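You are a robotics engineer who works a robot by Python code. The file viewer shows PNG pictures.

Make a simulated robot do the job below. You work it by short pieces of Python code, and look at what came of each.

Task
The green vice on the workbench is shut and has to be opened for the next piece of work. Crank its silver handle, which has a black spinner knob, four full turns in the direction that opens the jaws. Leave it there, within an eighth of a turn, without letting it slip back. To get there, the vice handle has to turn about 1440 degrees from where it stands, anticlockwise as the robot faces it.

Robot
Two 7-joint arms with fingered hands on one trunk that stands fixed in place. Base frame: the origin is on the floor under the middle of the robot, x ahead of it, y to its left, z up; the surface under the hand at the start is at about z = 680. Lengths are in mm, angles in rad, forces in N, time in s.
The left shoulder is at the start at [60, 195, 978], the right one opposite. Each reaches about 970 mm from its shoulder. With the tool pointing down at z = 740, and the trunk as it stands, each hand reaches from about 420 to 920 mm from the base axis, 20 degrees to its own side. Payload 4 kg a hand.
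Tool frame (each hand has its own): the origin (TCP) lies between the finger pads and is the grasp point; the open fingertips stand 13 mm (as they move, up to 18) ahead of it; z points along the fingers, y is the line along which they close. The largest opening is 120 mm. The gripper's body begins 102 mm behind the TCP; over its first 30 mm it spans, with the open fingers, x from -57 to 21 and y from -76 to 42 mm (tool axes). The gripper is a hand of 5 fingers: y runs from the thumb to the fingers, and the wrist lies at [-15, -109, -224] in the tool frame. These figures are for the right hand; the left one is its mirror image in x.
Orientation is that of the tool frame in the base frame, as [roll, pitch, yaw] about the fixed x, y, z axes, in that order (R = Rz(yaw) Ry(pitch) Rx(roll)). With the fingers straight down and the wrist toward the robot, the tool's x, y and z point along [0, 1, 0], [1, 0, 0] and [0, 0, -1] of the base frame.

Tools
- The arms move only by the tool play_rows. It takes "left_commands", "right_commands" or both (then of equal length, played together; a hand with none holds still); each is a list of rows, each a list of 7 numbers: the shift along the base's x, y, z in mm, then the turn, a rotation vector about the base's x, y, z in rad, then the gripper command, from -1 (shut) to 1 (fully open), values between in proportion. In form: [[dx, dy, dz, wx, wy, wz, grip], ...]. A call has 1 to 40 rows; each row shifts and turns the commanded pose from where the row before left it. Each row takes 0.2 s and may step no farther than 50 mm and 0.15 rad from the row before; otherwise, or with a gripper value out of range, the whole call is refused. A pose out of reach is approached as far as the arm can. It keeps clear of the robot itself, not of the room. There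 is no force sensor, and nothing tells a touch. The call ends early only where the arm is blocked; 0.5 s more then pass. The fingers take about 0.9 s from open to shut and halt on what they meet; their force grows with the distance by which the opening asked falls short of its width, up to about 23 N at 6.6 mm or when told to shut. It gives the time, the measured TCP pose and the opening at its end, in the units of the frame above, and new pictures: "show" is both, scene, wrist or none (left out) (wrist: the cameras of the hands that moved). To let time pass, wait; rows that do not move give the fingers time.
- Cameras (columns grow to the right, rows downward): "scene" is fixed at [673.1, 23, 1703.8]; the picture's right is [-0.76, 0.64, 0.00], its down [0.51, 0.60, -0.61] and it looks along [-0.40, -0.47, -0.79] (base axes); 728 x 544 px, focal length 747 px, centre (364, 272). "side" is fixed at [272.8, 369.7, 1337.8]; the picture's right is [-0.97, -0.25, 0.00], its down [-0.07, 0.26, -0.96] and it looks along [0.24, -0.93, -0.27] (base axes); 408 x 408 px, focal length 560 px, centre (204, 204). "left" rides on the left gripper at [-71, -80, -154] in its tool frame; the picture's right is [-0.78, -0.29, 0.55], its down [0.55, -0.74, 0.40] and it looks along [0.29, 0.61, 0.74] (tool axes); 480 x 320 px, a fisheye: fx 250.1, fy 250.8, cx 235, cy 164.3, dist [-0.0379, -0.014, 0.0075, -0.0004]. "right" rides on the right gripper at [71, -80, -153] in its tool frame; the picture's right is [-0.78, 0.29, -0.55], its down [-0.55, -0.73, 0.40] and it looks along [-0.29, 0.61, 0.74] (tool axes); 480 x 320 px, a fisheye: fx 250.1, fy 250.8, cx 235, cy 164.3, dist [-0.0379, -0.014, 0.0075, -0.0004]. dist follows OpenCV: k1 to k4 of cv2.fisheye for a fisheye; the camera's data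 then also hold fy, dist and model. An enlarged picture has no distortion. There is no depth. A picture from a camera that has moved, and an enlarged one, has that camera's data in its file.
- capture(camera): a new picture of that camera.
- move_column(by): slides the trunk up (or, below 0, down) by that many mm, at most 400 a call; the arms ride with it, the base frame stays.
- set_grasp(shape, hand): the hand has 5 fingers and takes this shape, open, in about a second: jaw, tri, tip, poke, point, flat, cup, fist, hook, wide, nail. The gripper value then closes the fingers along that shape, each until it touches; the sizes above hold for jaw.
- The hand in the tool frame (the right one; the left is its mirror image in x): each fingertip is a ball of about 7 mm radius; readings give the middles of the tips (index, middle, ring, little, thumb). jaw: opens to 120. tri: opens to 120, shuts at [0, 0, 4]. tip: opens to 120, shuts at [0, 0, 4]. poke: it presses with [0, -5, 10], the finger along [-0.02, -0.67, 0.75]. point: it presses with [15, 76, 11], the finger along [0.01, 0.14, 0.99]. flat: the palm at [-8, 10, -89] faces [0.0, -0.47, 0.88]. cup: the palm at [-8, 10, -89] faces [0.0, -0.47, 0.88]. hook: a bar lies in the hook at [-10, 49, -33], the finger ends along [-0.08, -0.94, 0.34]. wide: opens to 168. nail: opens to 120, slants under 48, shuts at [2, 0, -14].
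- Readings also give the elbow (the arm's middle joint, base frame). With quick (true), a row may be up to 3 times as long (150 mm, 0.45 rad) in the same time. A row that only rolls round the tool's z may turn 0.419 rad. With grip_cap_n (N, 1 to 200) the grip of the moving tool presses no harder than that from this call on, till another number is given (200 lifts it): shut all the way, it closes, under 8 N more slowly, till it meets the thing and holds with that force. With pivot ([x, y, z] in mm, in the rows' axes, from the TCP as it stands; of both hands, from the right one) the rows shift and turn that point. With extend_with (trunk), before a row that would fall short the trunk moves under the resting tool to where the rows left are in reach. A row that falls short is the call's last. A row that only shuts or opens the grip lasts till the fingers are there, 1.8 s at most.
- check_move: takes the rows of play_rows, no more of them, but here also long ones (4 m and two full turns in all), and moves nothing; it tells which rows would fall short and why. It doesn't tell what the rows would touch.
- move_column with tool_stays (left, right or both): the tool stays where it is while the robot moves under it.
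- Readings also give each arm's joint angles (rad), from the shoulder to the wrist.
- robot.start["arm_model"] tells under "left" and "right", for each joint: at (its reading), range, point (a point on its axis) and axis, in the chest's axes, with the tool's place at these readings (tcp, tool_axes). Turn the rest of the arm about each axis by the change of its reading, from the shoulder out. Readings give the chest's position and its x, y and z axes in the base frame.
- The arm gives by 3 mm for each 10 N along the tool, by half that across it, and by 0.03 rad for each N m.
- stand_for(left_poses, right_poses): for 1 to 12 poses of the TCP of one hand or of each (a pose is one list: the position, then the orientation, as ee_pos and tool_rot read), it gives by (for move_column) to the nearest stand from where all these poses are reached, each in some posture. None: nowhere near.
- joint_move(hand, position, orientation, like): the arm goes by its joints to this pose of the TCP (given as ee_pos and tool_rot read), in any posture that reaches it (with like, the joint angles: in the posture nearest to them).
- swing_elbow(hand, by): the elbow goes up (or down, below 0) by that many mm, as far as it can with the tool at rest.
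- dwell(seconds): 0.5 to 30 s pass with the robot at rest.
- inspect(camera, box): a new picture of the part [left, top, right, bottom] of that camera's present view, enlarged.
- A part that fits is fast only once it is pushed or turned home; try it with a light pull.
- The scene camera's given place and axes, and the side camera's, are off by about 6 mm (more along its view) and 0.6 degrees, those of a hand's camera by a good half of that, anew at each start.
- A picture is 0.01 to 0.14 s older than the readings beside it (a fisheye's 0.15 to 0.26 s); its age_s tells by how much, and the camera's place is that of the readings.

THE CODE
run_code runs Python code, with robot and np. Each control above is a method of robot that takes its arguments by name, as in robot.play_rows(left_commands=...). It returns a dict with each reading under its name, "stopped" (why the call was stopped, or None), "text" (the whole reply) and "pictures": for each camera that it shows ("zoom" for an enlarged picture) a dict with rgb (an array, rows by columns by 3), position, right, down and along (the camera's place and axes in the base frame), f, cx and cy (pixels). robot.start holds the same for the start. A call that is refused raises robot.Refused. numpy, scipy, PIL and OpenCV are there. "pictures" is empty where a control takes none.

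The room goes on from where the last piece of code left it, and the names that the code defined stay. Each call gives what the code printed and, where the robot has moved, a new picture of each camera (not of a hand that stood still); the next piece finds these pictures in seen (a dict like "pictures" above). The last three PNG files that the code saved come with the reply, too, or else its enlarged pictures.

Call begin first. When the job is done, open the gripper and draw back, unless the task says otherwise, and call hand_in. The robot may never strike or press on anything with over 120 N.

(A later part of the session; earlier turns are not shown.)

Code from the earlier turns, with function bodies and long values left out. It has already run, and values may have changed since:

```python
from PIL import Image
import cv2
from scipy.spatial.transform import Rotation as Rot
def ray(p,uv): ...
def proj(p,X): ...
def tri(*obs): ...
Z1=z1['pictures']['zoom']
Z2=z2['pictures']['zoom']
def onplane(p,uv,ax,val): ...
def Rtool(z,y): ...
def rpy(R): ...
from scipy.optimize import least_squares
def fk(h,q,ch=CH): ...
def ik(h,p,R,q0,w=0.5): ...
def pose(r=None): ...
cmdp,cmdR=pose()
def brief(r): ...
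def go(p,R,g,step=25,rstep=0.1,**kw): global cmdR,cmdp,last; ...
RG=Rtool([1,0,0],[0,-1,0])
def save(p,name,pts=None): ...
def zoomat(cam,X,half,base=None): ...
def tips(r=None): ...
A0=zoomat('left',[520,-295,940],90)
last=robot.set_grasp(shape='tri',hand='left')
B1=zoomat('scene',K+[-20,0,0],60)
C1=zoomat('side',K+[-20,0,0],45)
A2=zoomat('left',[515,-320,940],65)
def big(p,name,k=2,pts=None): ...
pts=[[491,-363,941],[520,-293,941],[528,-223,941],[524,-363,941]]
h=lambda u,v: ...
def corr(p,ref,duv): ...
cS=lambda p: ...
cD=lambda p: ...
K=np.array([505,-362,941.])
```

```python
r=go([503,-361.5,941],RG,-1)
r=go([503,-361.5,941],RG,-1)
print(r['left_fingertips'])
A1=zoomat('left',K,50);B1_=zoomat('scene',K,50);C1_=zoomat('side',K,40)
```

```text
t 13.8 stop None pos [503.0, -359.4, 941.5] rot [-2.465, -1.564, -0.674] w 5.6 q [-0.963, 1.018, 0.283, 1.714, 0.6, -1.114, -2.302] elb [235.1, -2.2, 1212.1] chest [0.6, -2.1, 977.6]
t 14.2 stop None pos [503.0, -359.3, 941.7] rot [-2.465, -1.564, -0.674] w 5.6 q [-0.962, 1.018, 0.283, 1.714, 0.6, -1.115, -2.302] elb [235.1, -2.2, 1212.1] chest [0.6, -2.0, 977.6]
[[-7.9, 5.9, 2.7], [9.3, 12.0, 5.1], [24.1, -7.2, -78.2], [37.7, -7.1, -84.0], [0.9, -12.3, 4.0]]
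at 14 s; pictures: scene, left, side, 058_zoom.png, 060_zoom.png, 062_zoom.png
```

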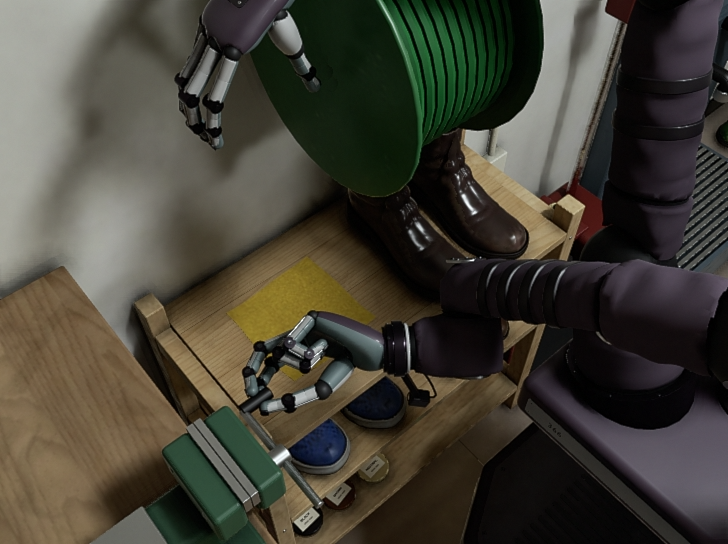

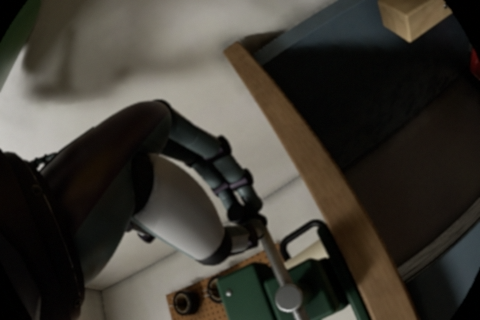

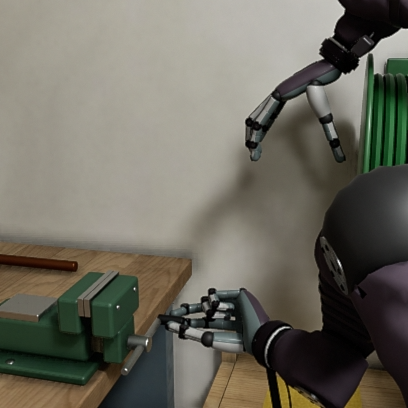

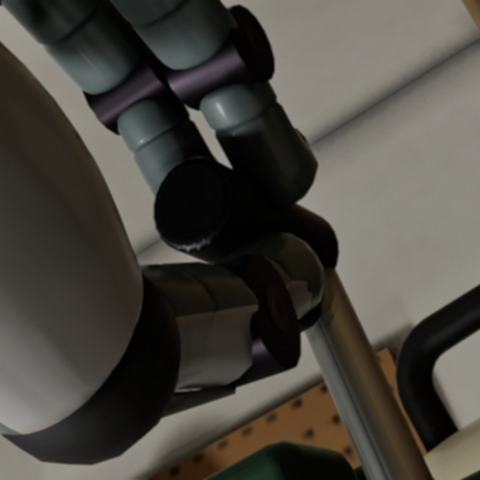

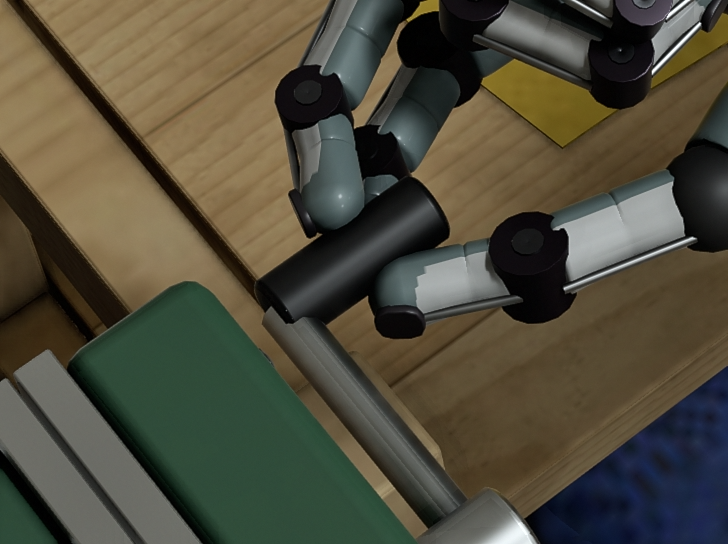

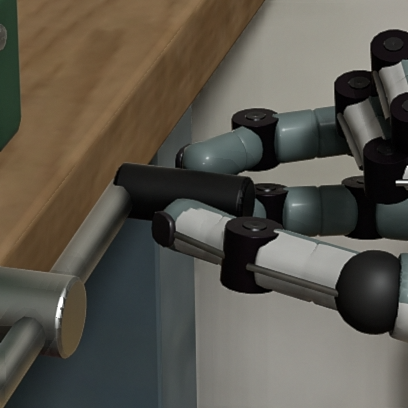

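```python
def knob_in_tool(r=None):
    r=r or last;T=np.array(r['left_fingertips'])[[0,1,4],:2]
    A=2*(T[1:]-T[0]);b=(T[1:]**2).sum(1)-(T[0]**2).sum()
    c=np.linalg.solve(A,b);return c.round(1),round(float(np.linalg.norm(T[0]-c)),1)
r=go(cmdp,RG,-0.6);r=go(cmdp,RG,-0.6)
r=go([503,-362.5,945.5],RG,-0.6)
r=go(cmdp,RG,-0.76);print(r['left_fingertips'])
A1=zoomat('left',K,50);C1_=zoomat('side',K,40)
r=go(cmdp,RG,-0.9);r=go(cmdp,RG,-0.9)
print(r['left_fingertips'],knob_in_tool())
A1=zoomat('left',K,50)
```

```text
t 15.9 stop None pos [501.0, -360.7, 941.5] rot [-2.94, -1.562, -0.199] w 25.0 q [-0.963, 1.018, 0.283, 1.712, 0.602, -1.114, -2.304] elb [235.2, -3.9, 1215.0] chest [0.4, -2.3, 977.6]
t 16.2 stop None pos [502.3, -360.5, 942.5] rot [-2.94, -1.562, -0.199] w 25.0 q [-0.963, 1.019, 0.283, 1.712, 0.6, -1.115, -2.302] elb [232.7, -4.0, 1214.5] chest [0.4, -2.3, 977.6]
t 16.9 stop None pos [500.4, -361.7, 944.8] rot [-2.94, -1.562, -0.199] w 25.0 q [-0.965, 1.011, 0.284, 1.709, 0.609, -1.108, -2.309] elb [233.2, -1.8, 1217.2] chest [0.4, -2.3, 977.6]
t 17.9 stop None pos [500.3, -361.8, 945.1] rot [-2.94, -1.562, -0.199] w 13.6 q [-0.965, 1.011, 0.284, 1.709, 0.609, -1.107, -2.311] elb [233.2, -1.8, 1217.2] chest [0.4, -2.3, 977.6]
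[[-8.5, 13.8, 5.1], [9.5, 14.3, 4.6], [24.2, -9.8, -65.3], [36.5, -10.6, -74.1], [0.2, -16.3, 4.1]]
t 19.0 stop None pos [502.1, -359.3, 946.5] rot [-2.585, -1.565, -0.552] w 9.9 q [-0.963, 1.007, 0.283, 1.712, 0.607, -1.108, -2.309] elb [231.0, -3.5, 1217.9] chest [0.4, -1.8, 977.6]
t 19.8 stop None pos [501.8, -359.6, 946.0] rot [-2.585, -1.565, -0.552] w 9.8 q [-0.963, 1.009, 0.283, 1.712, 0.609, -1.108, -2.309] elb [231.0, -3.5, 1217.9] chest [0.4, -1.9, 977.6]
[[-8.8, 11.6, 4.0], [9.8, 9.0, 3.3], [24.7, -5.6, -78.7], [37.8, -6.3, -83.8], [-1.0, -11.5, 2.6]] (array([-0.7,  1.5]), 13.0)
at 20 s; pictures: scene, left, side, 069_zoom.png, 071_zoom.png, 075_zoom.png
```

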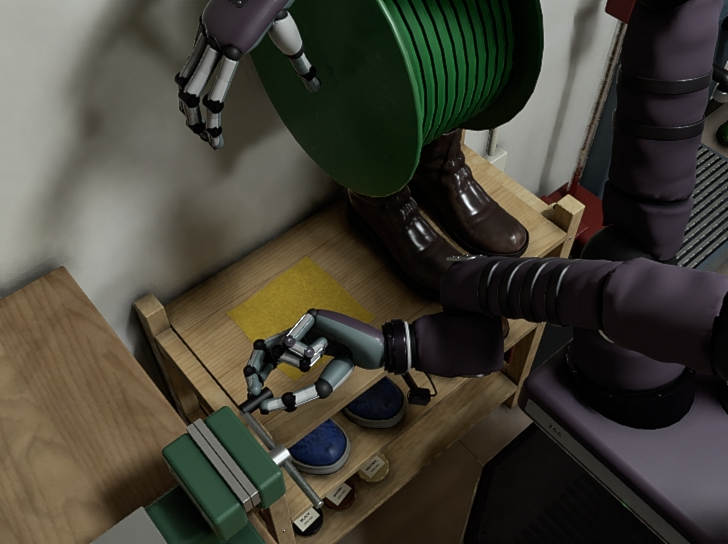

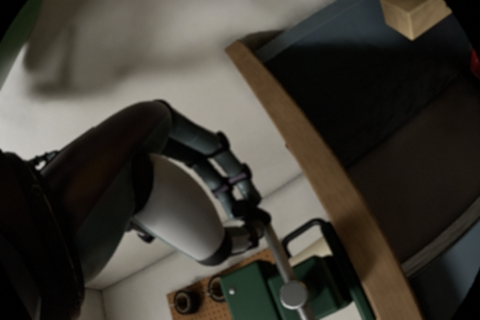

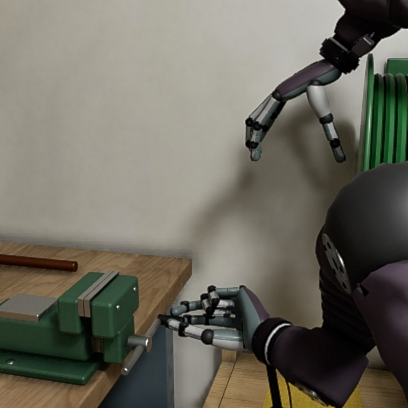

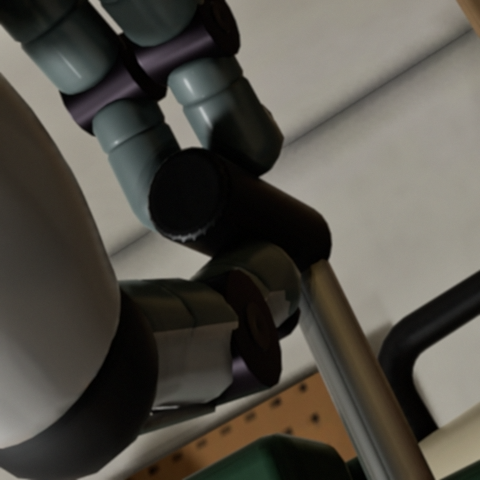

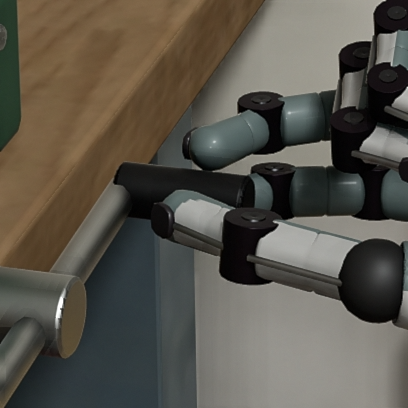

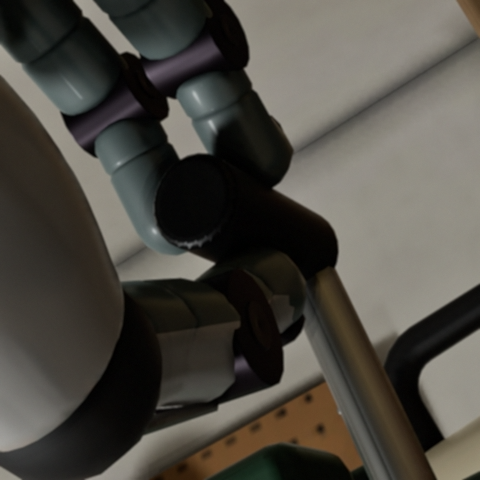

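```python
YC,ZC,RAD=-291.3,941.8,70.0
theta=3.0;G=-0.9
def crank(to,dx,dth=7.5):
    global theta,cmdp,last
    n=int(np.ceil(abs(to-theta)/dth));rows=[];p=cmdp.copy();x0=p[0]
    for i in range(1,n+1):
        t=np.radians(theta+(to-theta)*i/n)
        q=np.array([x0+dx*i/n,YC-RAD*np.cos(t),ZC+RAD*np.sin(t)])
        rows.append([float(v) for v in q-p]+[0,0,0,G]);p=q
    last=robot.play_rows(left_commands=rows);cmdp=p;theta=to
    m,R=pose();brief(last)
    print(' theta',theta,'cmd',cmdp,'err',m-cmdp,'rot err',Rot.from_matrix(R@RG.T).as_rotvec().round(3).tolist(),'knob',knob_in_tool(),[last['left_fingertips'][i] for i in(0,1,4)])
    return last
SB=[200,370,360,530];DB=[70,260,210,400]
S0=robot.inspect(camera='scene',box=SB)['pictures']['zoom'];D0=robot.inspect(camera='side',box=DB)['pictures']['zoom']
crank(45,-0.4,6)
if not last['stopped'] and abs(knob_in_tool()[0][0])<4: crank(90,-0.4,6)
def look():
    a=zoomat('left',pose()[0],50);s=robot.inspect(camera='scene',box=SB)['pictures']['zoom'];d=robot.inspect(camera='side',box=DB)['pictures']['zoom'];return a,s,d
L90=look()
```

```text
t 21.8 stop None pos [500.1, -340.7, 993.5] rot [-3.015, -1.568, -0.13] w 8.8 q [-0.944, 0.876, 0.304, 1.775, 0.649, -1.052, -2.354] elb [223.0, 32.7, 1246.4] chest [1.3, -1.8, 977.2]
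 theta 45 cmd [ 502.6 -340.8  991.3] err [-2.5  0.1  2.2] rot err [0.0, 0.003, -0.003] knob (array([-3.6,  3.4]), 12.5) [[-8.5, 14.9, 4.4], [8.2, 7.6, 2.2], [1.8, -7.9, 3.1]]
t 24.2 stop None pos [499.6, -290.7, 1017.1] rot [1.37, -1.569, 1.772] w 8.4 q [-0.913, 0.731, 0.295, 1.93, 0.637, -1.045, -2.313] elb [211.3, 75.8, 1273.1] chest [0.9, -1.3, 977.2]
 theta 90 cmd [ 502.2 -291.3 1011.8] err [-2.6  0.6  5.3] rot err [-0.002, -0.0, 0.0] knob (array([-2.7,  2.3]), 13.1) [[-9.0, 13.9, 4.9], [9.2, 7.9, 2.1], [1.8, -10.0, 2.9]]
at 24 s; pictures: scene, left, side, 082_zoom.png, 083_zoom.png, 084_zoom.png
```

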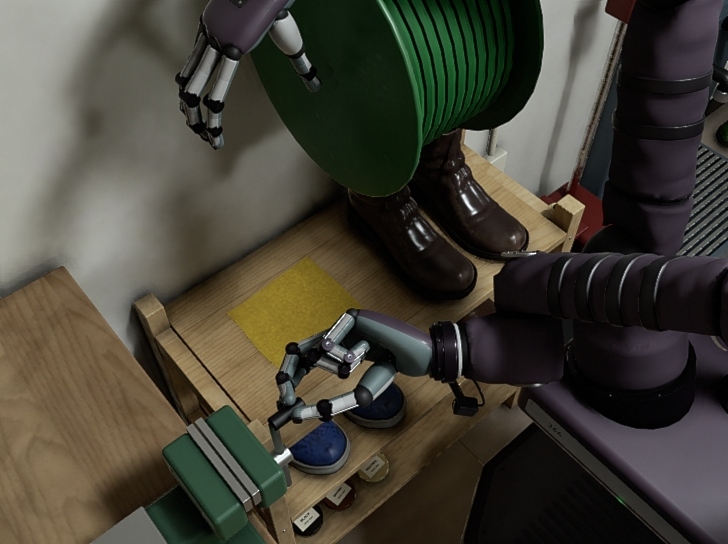

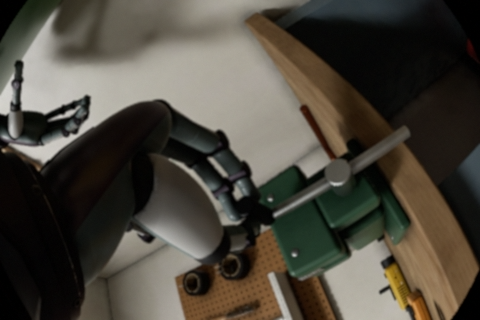

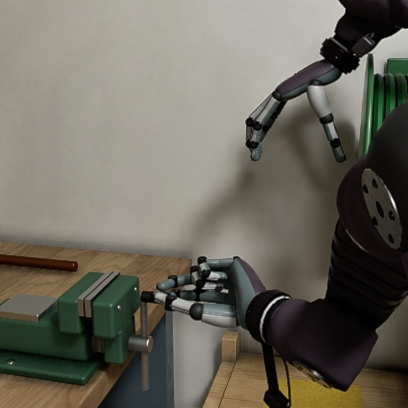

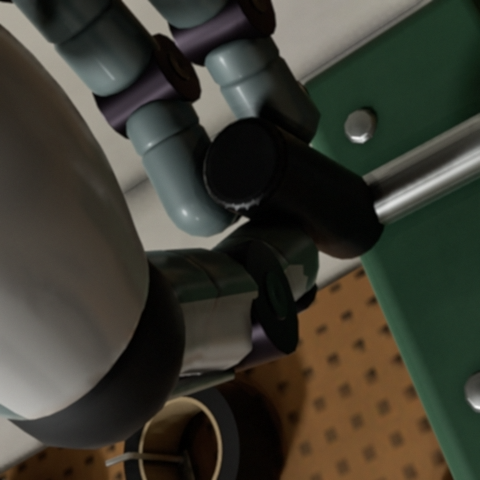

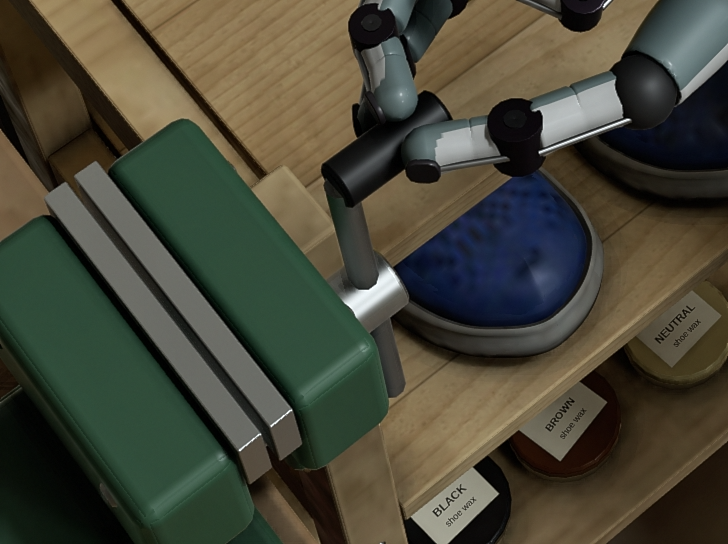

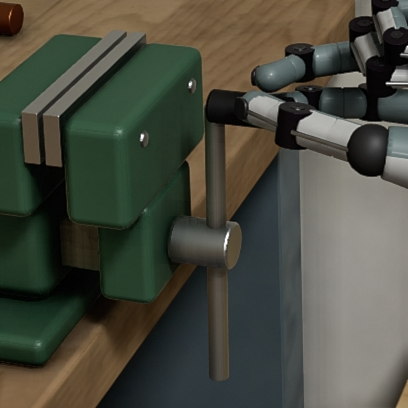

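```python
def shift(ref,new,box,m=110):
    l,t,r_,b=box;g=lambda p:cv2.cvtColor(p['rgb'],cv2.COLOR_RGB2GRAY).astype(np.float32)
    res=cv2.matchTemplate(g(new),g(ref)[t:b,l:r_],cv2.TM_CCOEFF_NORMED)
    _,mx,_,(x,y)=cv2.minMaxLoc(res)
    def sub(a,b_,c):return 0.5*(a-c)/(a-2*b_+c)
    return x+sub(*res[y,x-1:x+2])-l,y+sub(*res[y-1:y+2,x])-t,round(mx,2)
def travel(s):
    du,dv,mx=shift(S0,s,(300,330,375,440))
    X=onplane(S0,(335,375),2,1020).astype(float);J=proj(S0,X+[-1,0,0])-proj(S0,X)
    return round(float(np.array([du,dv])@J/(J@J)),2),mx
print('travel',travel(L90[1]))
log=[]
def rec():
    m,R=pose();c,_=knob_in_tool();k=m+R@np.array([c[0],c[1],0]);log.append((theta,*k));print('  knob base',k,'r',np.hypot(k[1]-YC,k[2]-ZC).round(1))
rec()
ZC=942.5
crank(135,-0.9,6);rec()
if not last['stopped'] and abs(knob_in_tool()[0][0])<4.5: crank(180,-0.9,6);rec()
L=look();print('travel',travel(L[1]))
```

```text
travel (0.96, 0.92)
  knob base [ 499.6 -293.  1014.4] r 72.6
t 26.4 stop None pos [498.3, -238.5, 996.8] rot [2.252, -1.569, 0.892] w 8.3 q [-0.869, 0.675, 0.276, 2.105, 0.555, -1.114, -2.204] elb [212.2, 97.9, 1283.3] chest [0.4, -0.8, 977.4]
 theta 135 cmd [ 501.3 -241.8  992. ] err [-3.   3.3  4.8] rot err [-0.001, 0.001, 0.002] knob (array([-3.2,  2.2]), 13.0) [[-9.0, 13.9, 4.9], [9.1, 6.5, 1.9], [-2.2, -10.8, 4.2]]
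  knob base [ 498.3 -240.7  993.6] r 71.9
t 28.7 stop None pos [497.8, -220.5, 944.8] rot [-2.758, -1.564, -0.381] w 9.7 q [-0.826, 0.768, 0.271, 2.18, 0.464, -1.246, -2.122] elb [236.7, 80.8, 1261.1] chest [0.8, -0.7, 977.6]
 theta 180 cmd [ 500.4 -221.3  942.5] err [-2.6  0.8  2.3] rot err [0.003, 0.006, 0.003] knob (array([0.5, 0.2]), 13.8) [[-8.5, 10.7, 4.4], [10.0, 10.3, 2.3], [0.8, -13.6, 4.6]]
  knob base [ 497.8 -220.7  945.3] r 70.7
travel (2.78, 0.98)
at 29 s; pictures: scene, left, side, 089_zoom.png, 090_zoom.png, 091_zoom.png
```

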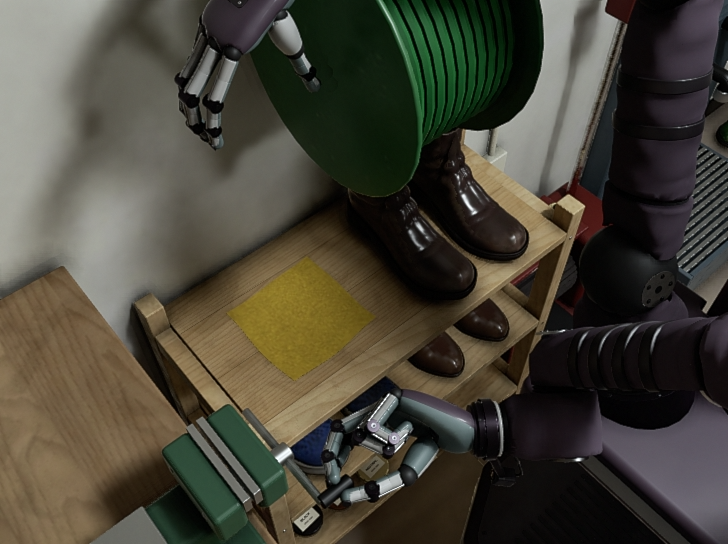

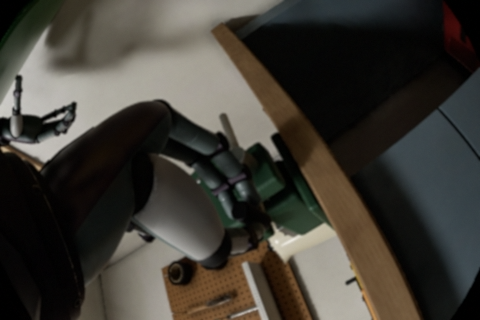

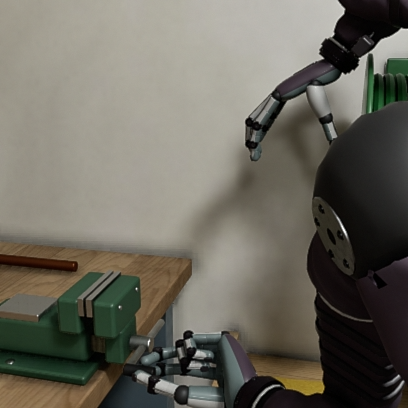

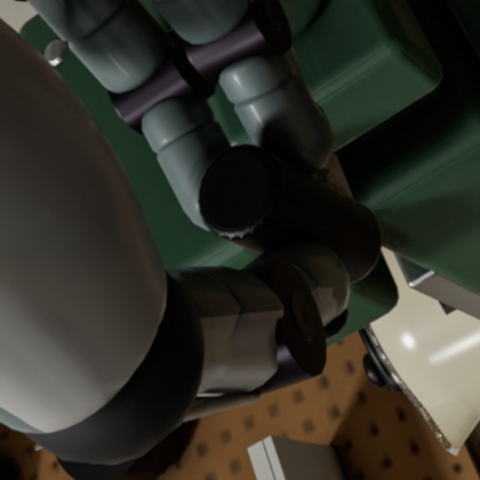

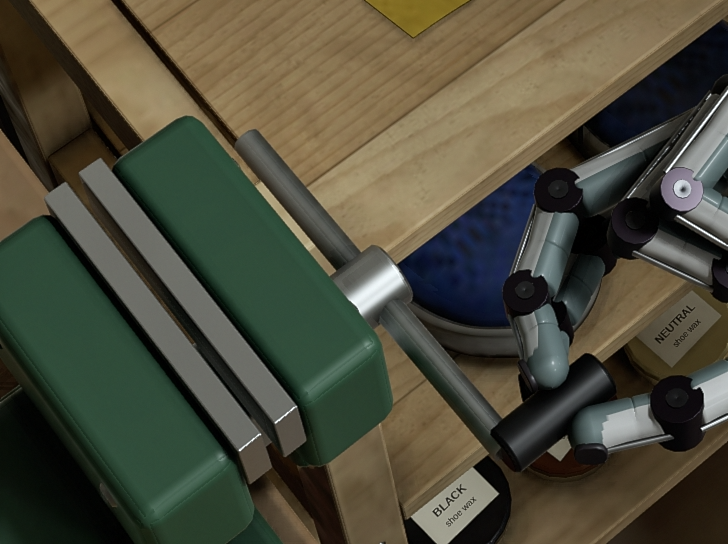

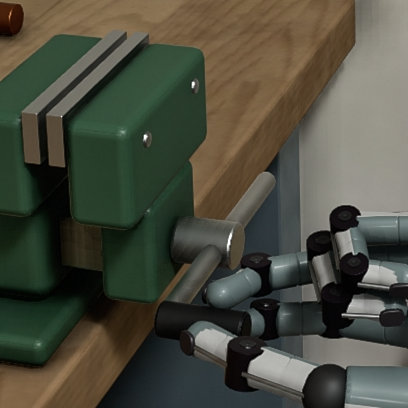

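```python
def ok():
    c,rr=knob_in_tool();return (not last['stopped']) and abs(c[0])<5 and 11.5<rr<15.5 and last['left_grip_width']>4
for to in(225,270,315,360):
    crank(to,-0.55,6);rec()
    if not ok():print('HALT');break
def look():
    a=robot.inspect(camera='left',box=[200,170,300,270])['pictures']['zoom'];s=robot.inspect(camera='scene',box=SB)['pictures']['zoom'];d=robot.inspect(camera='side',box=DB)['pictures']['zoom'];return a,s,d
L=look();print('travel',travel(L[1]))
```

```text
t 31.0 stop None pos [498.5, -238.5, 895.9] rot [-2.758, -1.564, -0.381] w 8.1 q [-0.84, 0.929, 0.255, 2.115, 0.424, -1.335, -2.089] elb [257.4, 39.8, 1231.2] chest [0.8, -0.8, 977.6]
 theta 225 cmd [ 499.85 -241.8   893.  ] err [-1.35  3.3   2.9 ] rot err [0.003, 0.006, 0.003] knob (array([-2.1,  0.9]), 13.4) [[-9.1, 12.3, 4.3], [9.6, 7.4, 1.8], [-0.4, -12.4, 3.8]]
  knob base [ 498.49 -239.39  893.8 ] r 71.2
t 33.2 stop None pos [496.6, -288.2, 873.3] rot [-2.964, -1.566, -0.173] w 8.0 q [-0.869, 1.058, 0.278, 1.951, 0.445, -1.325, -2.142] elb [262.3, 2.3, 1200.5] chest [0.8, -1.7, 977.5]
 theta 270 cmd [ 499.3 -291.3  872.5] err [-2.7  3.1  0.8] rot err [0.001, 0.005, 0.005] knob (array([-2.2,  0.7]), 12.9) [[-8.2, 12.1, 4.4], [9.5, 6.1, 1.7], [0.6, -11.9, 4.1]]
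  knob base [ 496.59 -288.9   871.1 ] r 71.4
t 35.3 stop None pos [496.4, -336.7, 892.5] rot [-2.832, -1.563, -0.305] w 7.6 q [-0.918, 1.084, 0.298, 1.799, 0.517, -1.236, -2.225] elb [249.5, -12.3, 1195.9] chest [1.1, -2.0, 977.5]
 theta 315 cmd [ 498.75 -340.8   893.  ] err [-2.35  4.1  -0.5 ] rot err [0.002, 0.007, 0.005] knob (array([-2.1,  0. ]), 13.5) [[-9.5, 11.3, 4.2], [9.1, 7.6, 2.5], [1.4, -13.0, 3.4]]
  knob base [ 496.38 -336.7   890.4 ] r 69.1
t 37.5 stop None pos [496.5, -358.2, 942.6] rot [-2.629, -1.563, -0.509] w 6.3 q [-0.932, 1.014, 0.332, 1.73, 0.595, -1.14, -2.332] elb [241.2, 0.7, 1215.8] chest [0.1, -0.8, 977.5]
 theta 360 cmd [ 498.2 -361.3  942.5] err [-1.7  3.1  0.1] rot err [0.004, 0.007, 0.004] knob (array([0.1, 0.8]), 12.2) [[-7.7, 10.2, 3.7], [8.8, 9.3, 5.0], [-0.6, -11.4, 4.5]]
  knob base [ 496.5 -359.   942.7] r 67.7
travel (4.91, 0.96)
at 38 s; pictures: scene, left, side, 097_zoom.png, 098_zoom.png, 099_zoom.png
```

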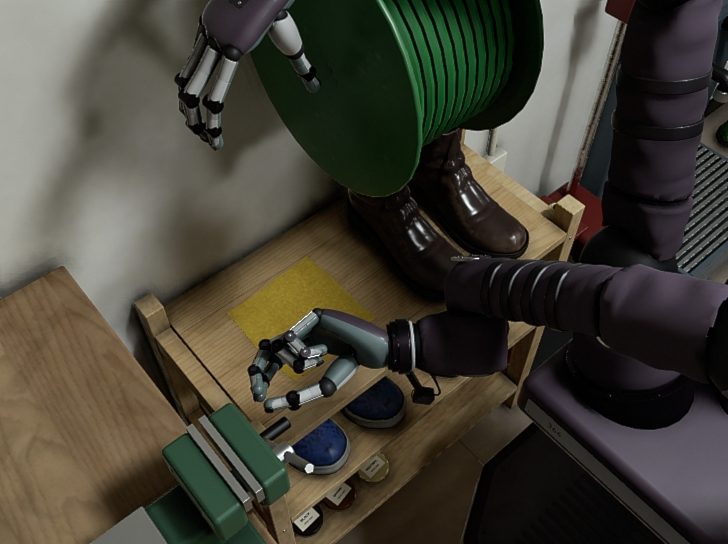

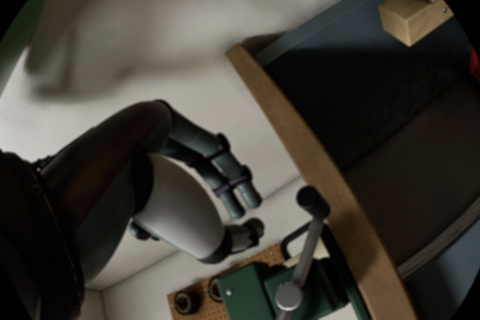

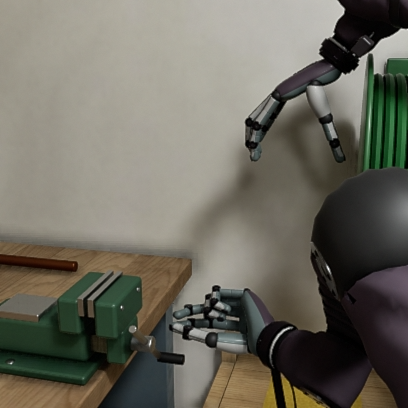

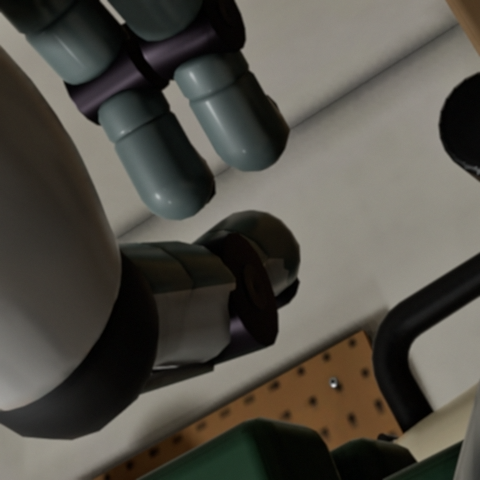

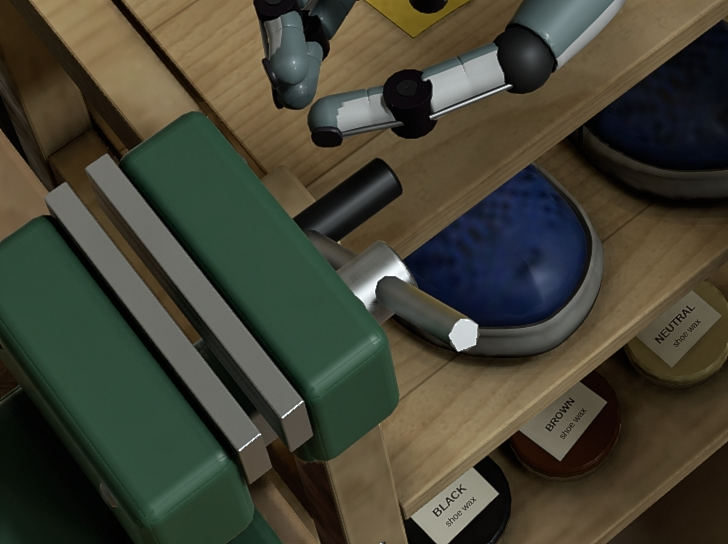

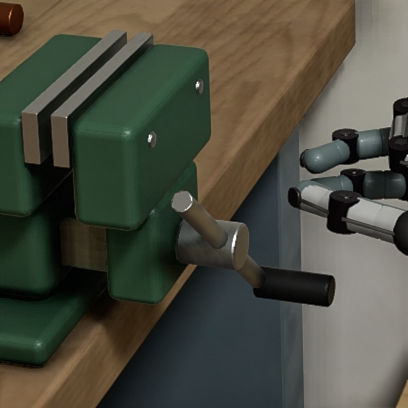

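```python
ke=tri((cS(L[1]),(389,174)),(cD(L[2]),(329,290)));re=tri((cS(L[1]),(463,334)),(cD(L[2]),(182,203)))
print(ke,re)
d=ke[0]-re[0];print('angle',np.degrees(np.arctan2(d[2],-d[1]))%360,'mid',(ke[0]+re[0])/2,'len',np.hypot(d[1],d[2]))
# fit circle on held samples
Lg=np.array(log[:5]+[[3,501.8,-361.1,945.3]])
f=least_squares(lambda c:np.hypot(Lg[:,2]-c[0],Lg[:,3]-c[1])-c[2],[-291,942,70]);print(f.x,f.fun)
```

```text
(array([ 485.4, -341.6,  894. ]), [0.7, 0.7]) (array([ 522.4, -242.3,  989.8]), [1.5, 1.5])
angle 316.02774843641424 mid [ 503.9  -291.95  941.9 ] len 137.97873024491852
[-290.8   942.83   71.04] [ 0.57  0.29 -0.9   0.    0.72 -0.69]
at 38 s; pictures: none, as the robot has not moved
```

```python
r=go(cmdp,RG,-0.35);r=go([462,cmdp[1],cmdp[2]],RG,-0.35,step=12)
r=go([462,-343,893.3],RG,-0.35,step=15)
r=go([501,-343,893.3],RG,-0.35,step=8)
m,_=pose();e=np.array([499.5,-340.8,893.5])-m;print(e)
if np.abs(e[1:]).max()>1: r=go(cmdp+np.clip(e,-3,3)*[0,1,1],RG,-0.35)
r=go(cmdp,RG,-0.72)
print(r['left_fingertips'])
L=look()
```

```text
t 38.4 stop None pos [494.6, -356.9, 941.6] rot [-2.629, -1.563, -0.509] w 38.6 q [-0.932, 1.012, 0.333, 1.733, 0.595, -1.141, -2.332] elb [240.0, 6.2, 1216.2] chest [0.1, -0.8, 977.5]
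t 39.6 stop None pos [460.7, -356.5, 943.8] rot [-2.629, -1.563, -0.509] w 38.5 q [-0.981, 0.998, 0.351, 1.778, 0.646, -1.199, -2.334] elb [223.6, -1.3, 1222.9] chest [-0.0, -0.8, 977.5]
t 40.9 stop None pos [457.7, -339.9, 896.1] rot [-2.532, -1.564, -0.606] w 38.5 q [-0.979, 1.072, 0.319, 1.838, 0.581, -1.29, -2.234] elb [229.8, -19.2, 1202.5] chest [0.1, -0.8, 977.5]
t 42.4 stop None pos [495.5, -338.1, 893.6] rot [-2.532, -1.564, -0.606] w 38.5 q [-0.922, 1.084, 0.297, 1.791, 0.518, -1.229, -2.231] elb [249.2, -10.8, 1194.7] chest [-0.0, -2.2, 976.7]
[ 4.  -2.7 -0.1]
t 43.1 stop None pos [497.4, -341.3, 893.9] rot [-2.645, -1.564, -0.492] w 38.5 q [-0.923, 1.089, 0.298, 1.782, 0.52, -1.225, -2.234] elb [246.7, -13.4, 1194.2] chest [-0.0, -2.2, 976.7]
t 44.7 stop None pos [497.1, -341.7, 893.4] rot [-2.773, -1.564, -0.368] w 16.1 q [-0.923, 1.089, 0.298, 1.782, 0.52, -1.225, -2.232] elb [251.9, -13.3, 1195.5] chest [-0.1, -2.3, 976.7]
[[-9.8, 15.0, 5.0], [9.4, 16.4, 6.0], [23.1, -9.3, -65.0], [37.0, -11.1, -73.3], [0.1, -17.0, 4.0]]
at 45 s; pictures: scene, left, side, 107_zoom.png, 108_zoom.png, 109_zoom.png
```

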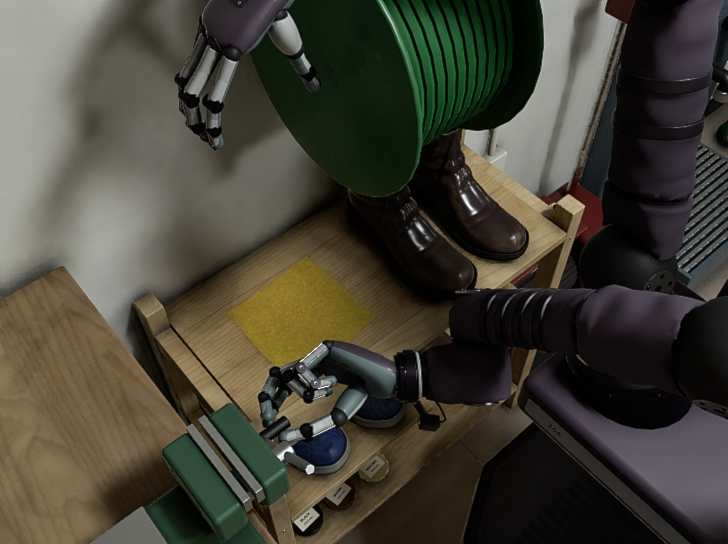

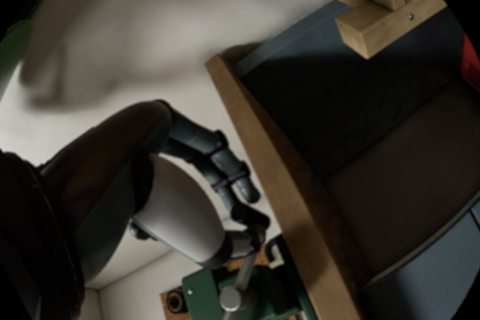

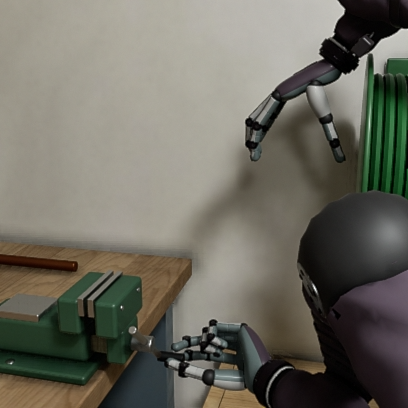

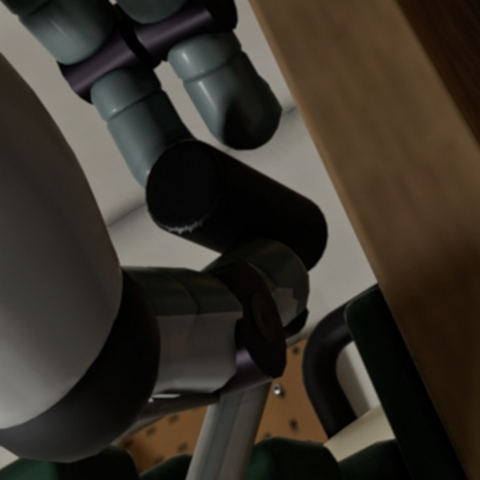

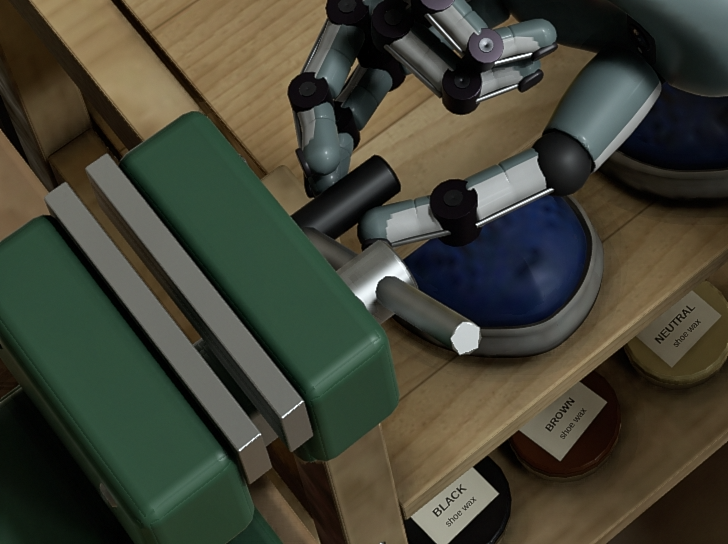

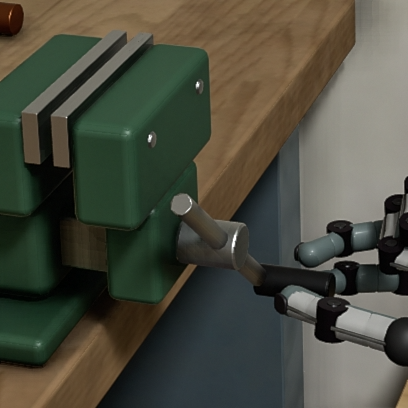

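```python
r=go(cmdp+[0,1,0],RG,-0.72)
G=-0.98
r=go(cmdp,RG,G);r=go(cmdp,RG,G)
print(r['left_fingertips'],knob_in_tool())
L=look()
```

```text
t 45.4 stop None pos [496.0, -340.3, 893.0] rot [-2.646, -1.564, -0.493] w 16.0 q [-0.923, 1.089, 0.297, 1.785, 0.518, -1.227, -2.231] elb [248.9, -10.6, 1196.5] chest [-0.0, -2.2, 976.7]
t 46.6 stop None pos [496.2, -340.3, 892.6] rot [-2.572, -1.565, -0.567] w 7.0 q [-0.922, 1.087, 0.297, 1.787, 0.518, -1.227, -2.229] elb [249.4, -14.8, 1194.4] chest [0.1, -2.1, 976.7]
t 47.0 stop None pos [496.2, -340.4, 892.8] rot [-2.572, -1.565, -0.567] w 7.0 q [-0.922, 1.087, 0.297, 1.787, 0.517, -1.227, -2.229] elb [249.4, -14.8, 1194.4] chest [0.1, -2.1, 976.7]
[[-9.5, 8.6, 4.3], [10.6, 11.9, 5.5], [24.0, -7.8, -76.4], [36.9, -7.8, -82.1], [0.3, -12.4, 4.2]] (array([2. , 1.2]), 13.7)
at 47 s; pictures: scene, left, side, 114_zoom.png, 115_zoom.png, 116_zoom.png
```

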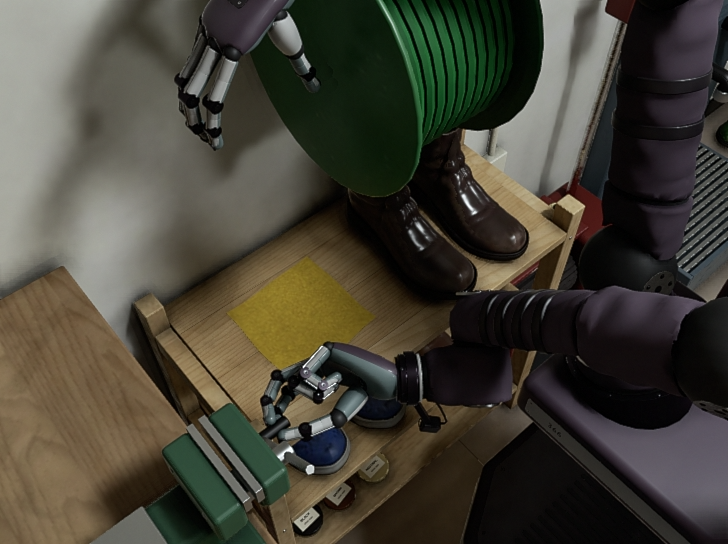

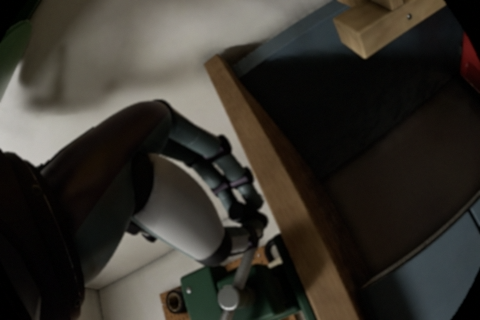

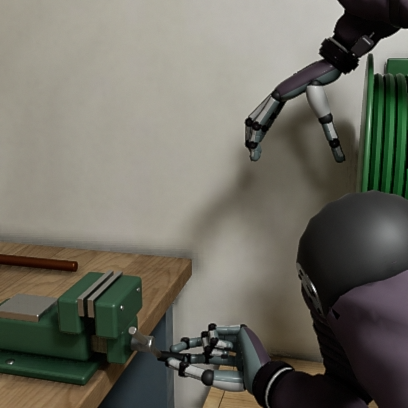

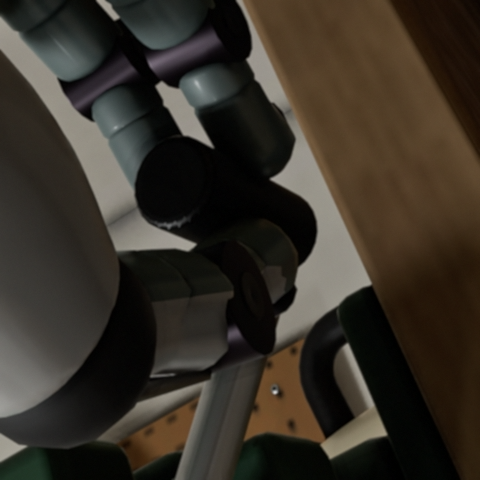

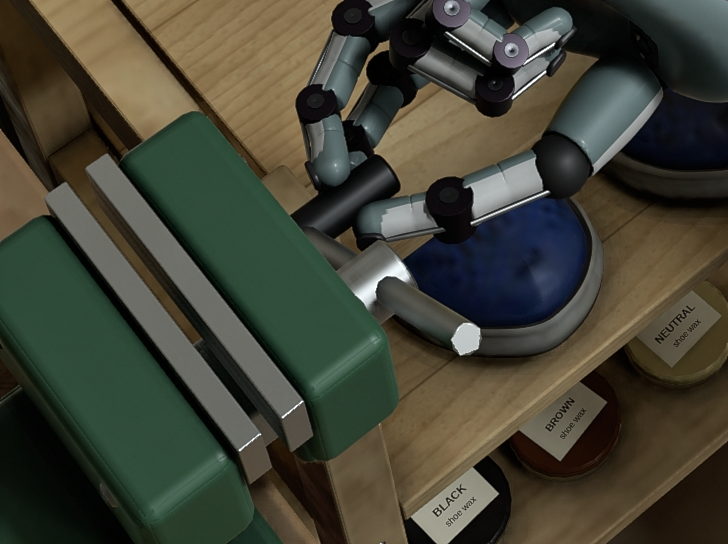

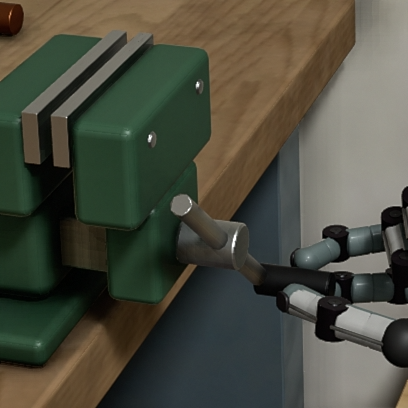

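```python
YC,ZC,RAD=-292.5,942.0,70.3
theta=318.;PITCH=5.9
def ok():
    c,rr=knob_in_tool();T=np.array(last['left_fingertips'])
    return (not last['stopped']) and abs(c[0])<5 and 12.0<rr<15.5 and last['left_grip_width']>3.5
def step(to,dth=6):
    crank(to,-PITCH*(to-theta)/360,dth);rec();return ok()
for to in(335,360,390,420,450):
    if not step(to):print('HALT');break
L=look();print('travel',travel(L[1]))
```

```text
t 48.2 stop None pos [497.0, -352.7, 910.9] rot [-2.705, -1.565, -0.432] w 5.9 q [-0.935, 1.07, 0.304, 1.749, 0.552, -1.189, -2.267] elb [243.7, -10.4, 1199.4] chest [0.1, -2.0, 976.7]
 theta 335 cmd [ 500.72 -356.21  912.29] err [-3.72  3.51 -1.39] rot err [0.002, 0.005, 0.005] knob (array([0.7, 1.4]), 12.7) [[-10.4, 7.6, 3.7], [10.0, 10.1, 3.3], [-2.8, -10.8, 2.3]]
  knob base [ 497.01 -354.1   911.6 ] r 68.7
t 49.8 stop None pos [495.8, -358.3, 938.9] rot [-2.976, -1.565, -0.165] w 5.4 q [-0.948, 1.021, 0.311, 1.726, 0.592, -1.138, -2.309] elb [238.4, -2.4, 1215.6] chest [0.1, -2.1, 976.7]
 theta 360 cmd [ 500.31 -362.8   942.  ] err [-4.51  4.5  -3.1 ] rot err [0.001, 0.006, 0.001] knob (array([-0.6,  1.3]), 12.4) [[-9.2, 10.3, 4.5], [8.9, 9.3, 3.7], [-5.6, -10.1, 2.4]]
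  knob base [ 495.8 -359.6  938.3] r 67.2
t 51.5 stop None pos [494.4, -354.6, 979.1] rot [-2.954, -1.565, -0.194] w 0.0 q [-0.935, 0.93, 0.337, 1.745, 0.635, -1.086, -2.367] elb [229.2, 22.6, 1233.9] chest [0.7, -2.4, 978.2]
 theta 390 cmd [ 499.82 -353.38  977.15] err [-5.42 -1.22  1.95] rot err [0.001, 0.006, -0.006] knob (array([0.1, 5. ]), 10.1) [[-9.0, 9.3, 6.1], [9.6, 8.3, 3.9], [8.4, -0.7, 0.7]]
  knob base [ 494.37 -359.6   979.19] r 76.7
HALT
travel (6.24, 0.96)
at 51 s; pictures: scene, left, side, 121_zoom.png, 122_zoom.png, 123_zoom.png
```

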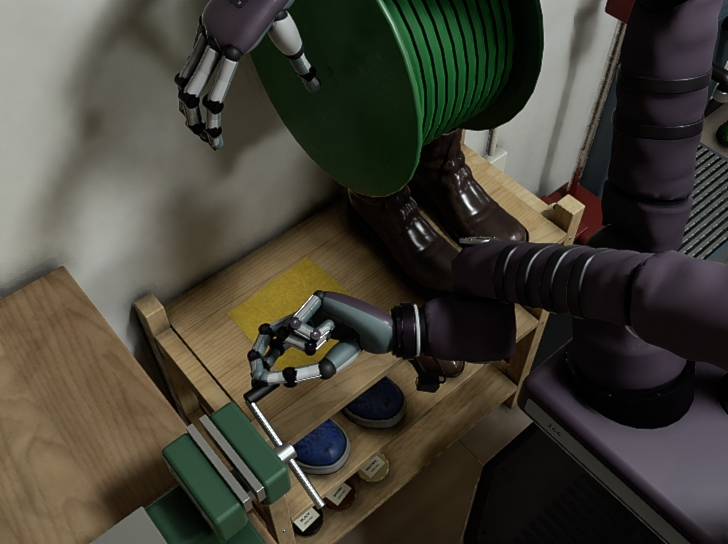

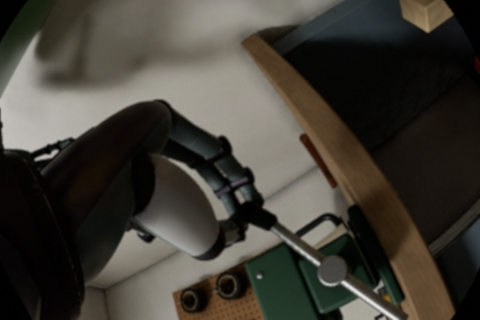

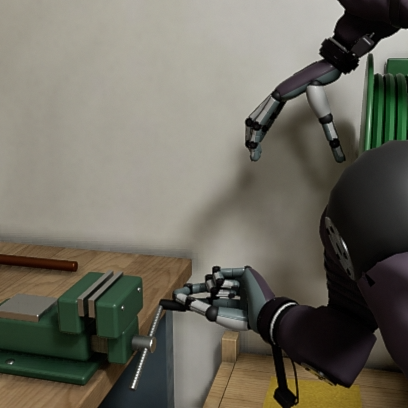

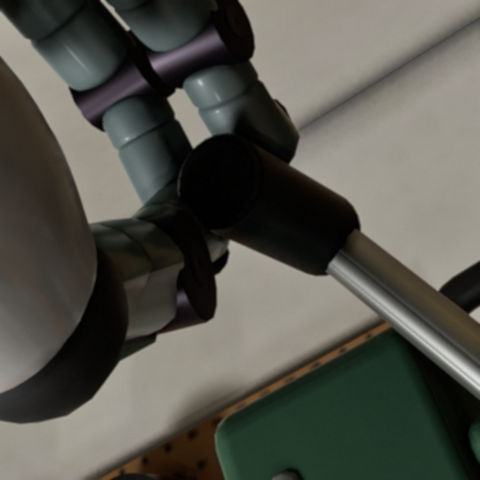

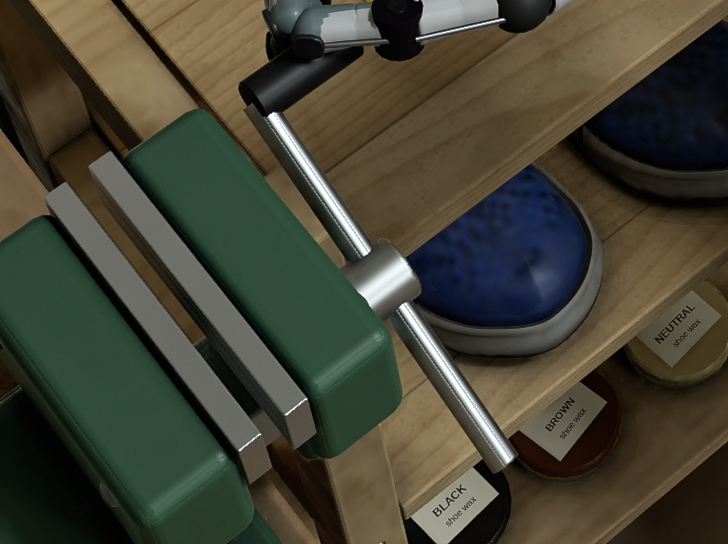

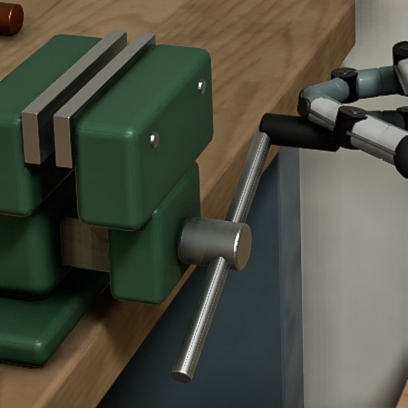

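```python
r=go(cmdp,RG,-0.3);r=go([450,cmdp[1],cmdp[2]],RG,-0.3,step=10)
r=go([430,-280,1000],RG,-0.3,step=20)
last=robot.set_grasp(shape='point',hand='left');print(last['left_fingertips'],last['left_grip_width'])
m,_=pose()
H1=zoomat('scene',m+[-40,-20,0],110);H2=zoomat('side',m+[-40,-20,0],80)
S=robot.inspect(camera='scene',box=SB)['pictures']['zoom'];D=robot.inspect(camera='side',box=DB)['pictures']['zoom']
save(H1,'a.png',tips());save(H2,'b.png',tips())
Image.fromarray(np.hstack([S['rgb'],np.pad(D['rgb'],((0,136),(0,0),(0,0)))])).save('c.png')
print(travel(S))
```

```text
t 52.8 stop None pos [496.8, -351.0, 977.4] rot [-2.785, -1.563, -0.355] w 42.7 q [-0.934, 0.93, 0.333, 1.751, 0.639, -1.089, -2.367] elb [229.3, 20.6, 1237.5] chest [1.4, -2.7, 977.4]
t 54.3 stop None pos [447.6, -351.3, 977.3] rot [-2.785, -1.563, -0.355] w 42.2 q [-1.002, 0.911, 0.358, 1.808, 0.71, -1.169, -2.372] elb [211.9, 15.1, 1242.8] chest [1.3, -2.8, 977.4]
t 55.7 stop None pos [427.0, -277.8, 999.7] rot [-2.654, -1.561, -0.486] w 42.2 q [-0.965, 0.714, 0.384, 2.07, 0.731, -1.21, -2.309] elb [195.2, 69.3, 1279.7] chest [1.2, -2.6, 977.4]
[[-14.0, 76.6, 3.9], [10.0, -11.1, -67.0], [22.9, -15.6, -67.4], [37.3, -13.5, -75.4], [-19.5, 48.5, -31.0]] 114.2
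(6.22, 0.93)
at 57 s; pictures: scene, left, side, a.png, b.png, c.png
```

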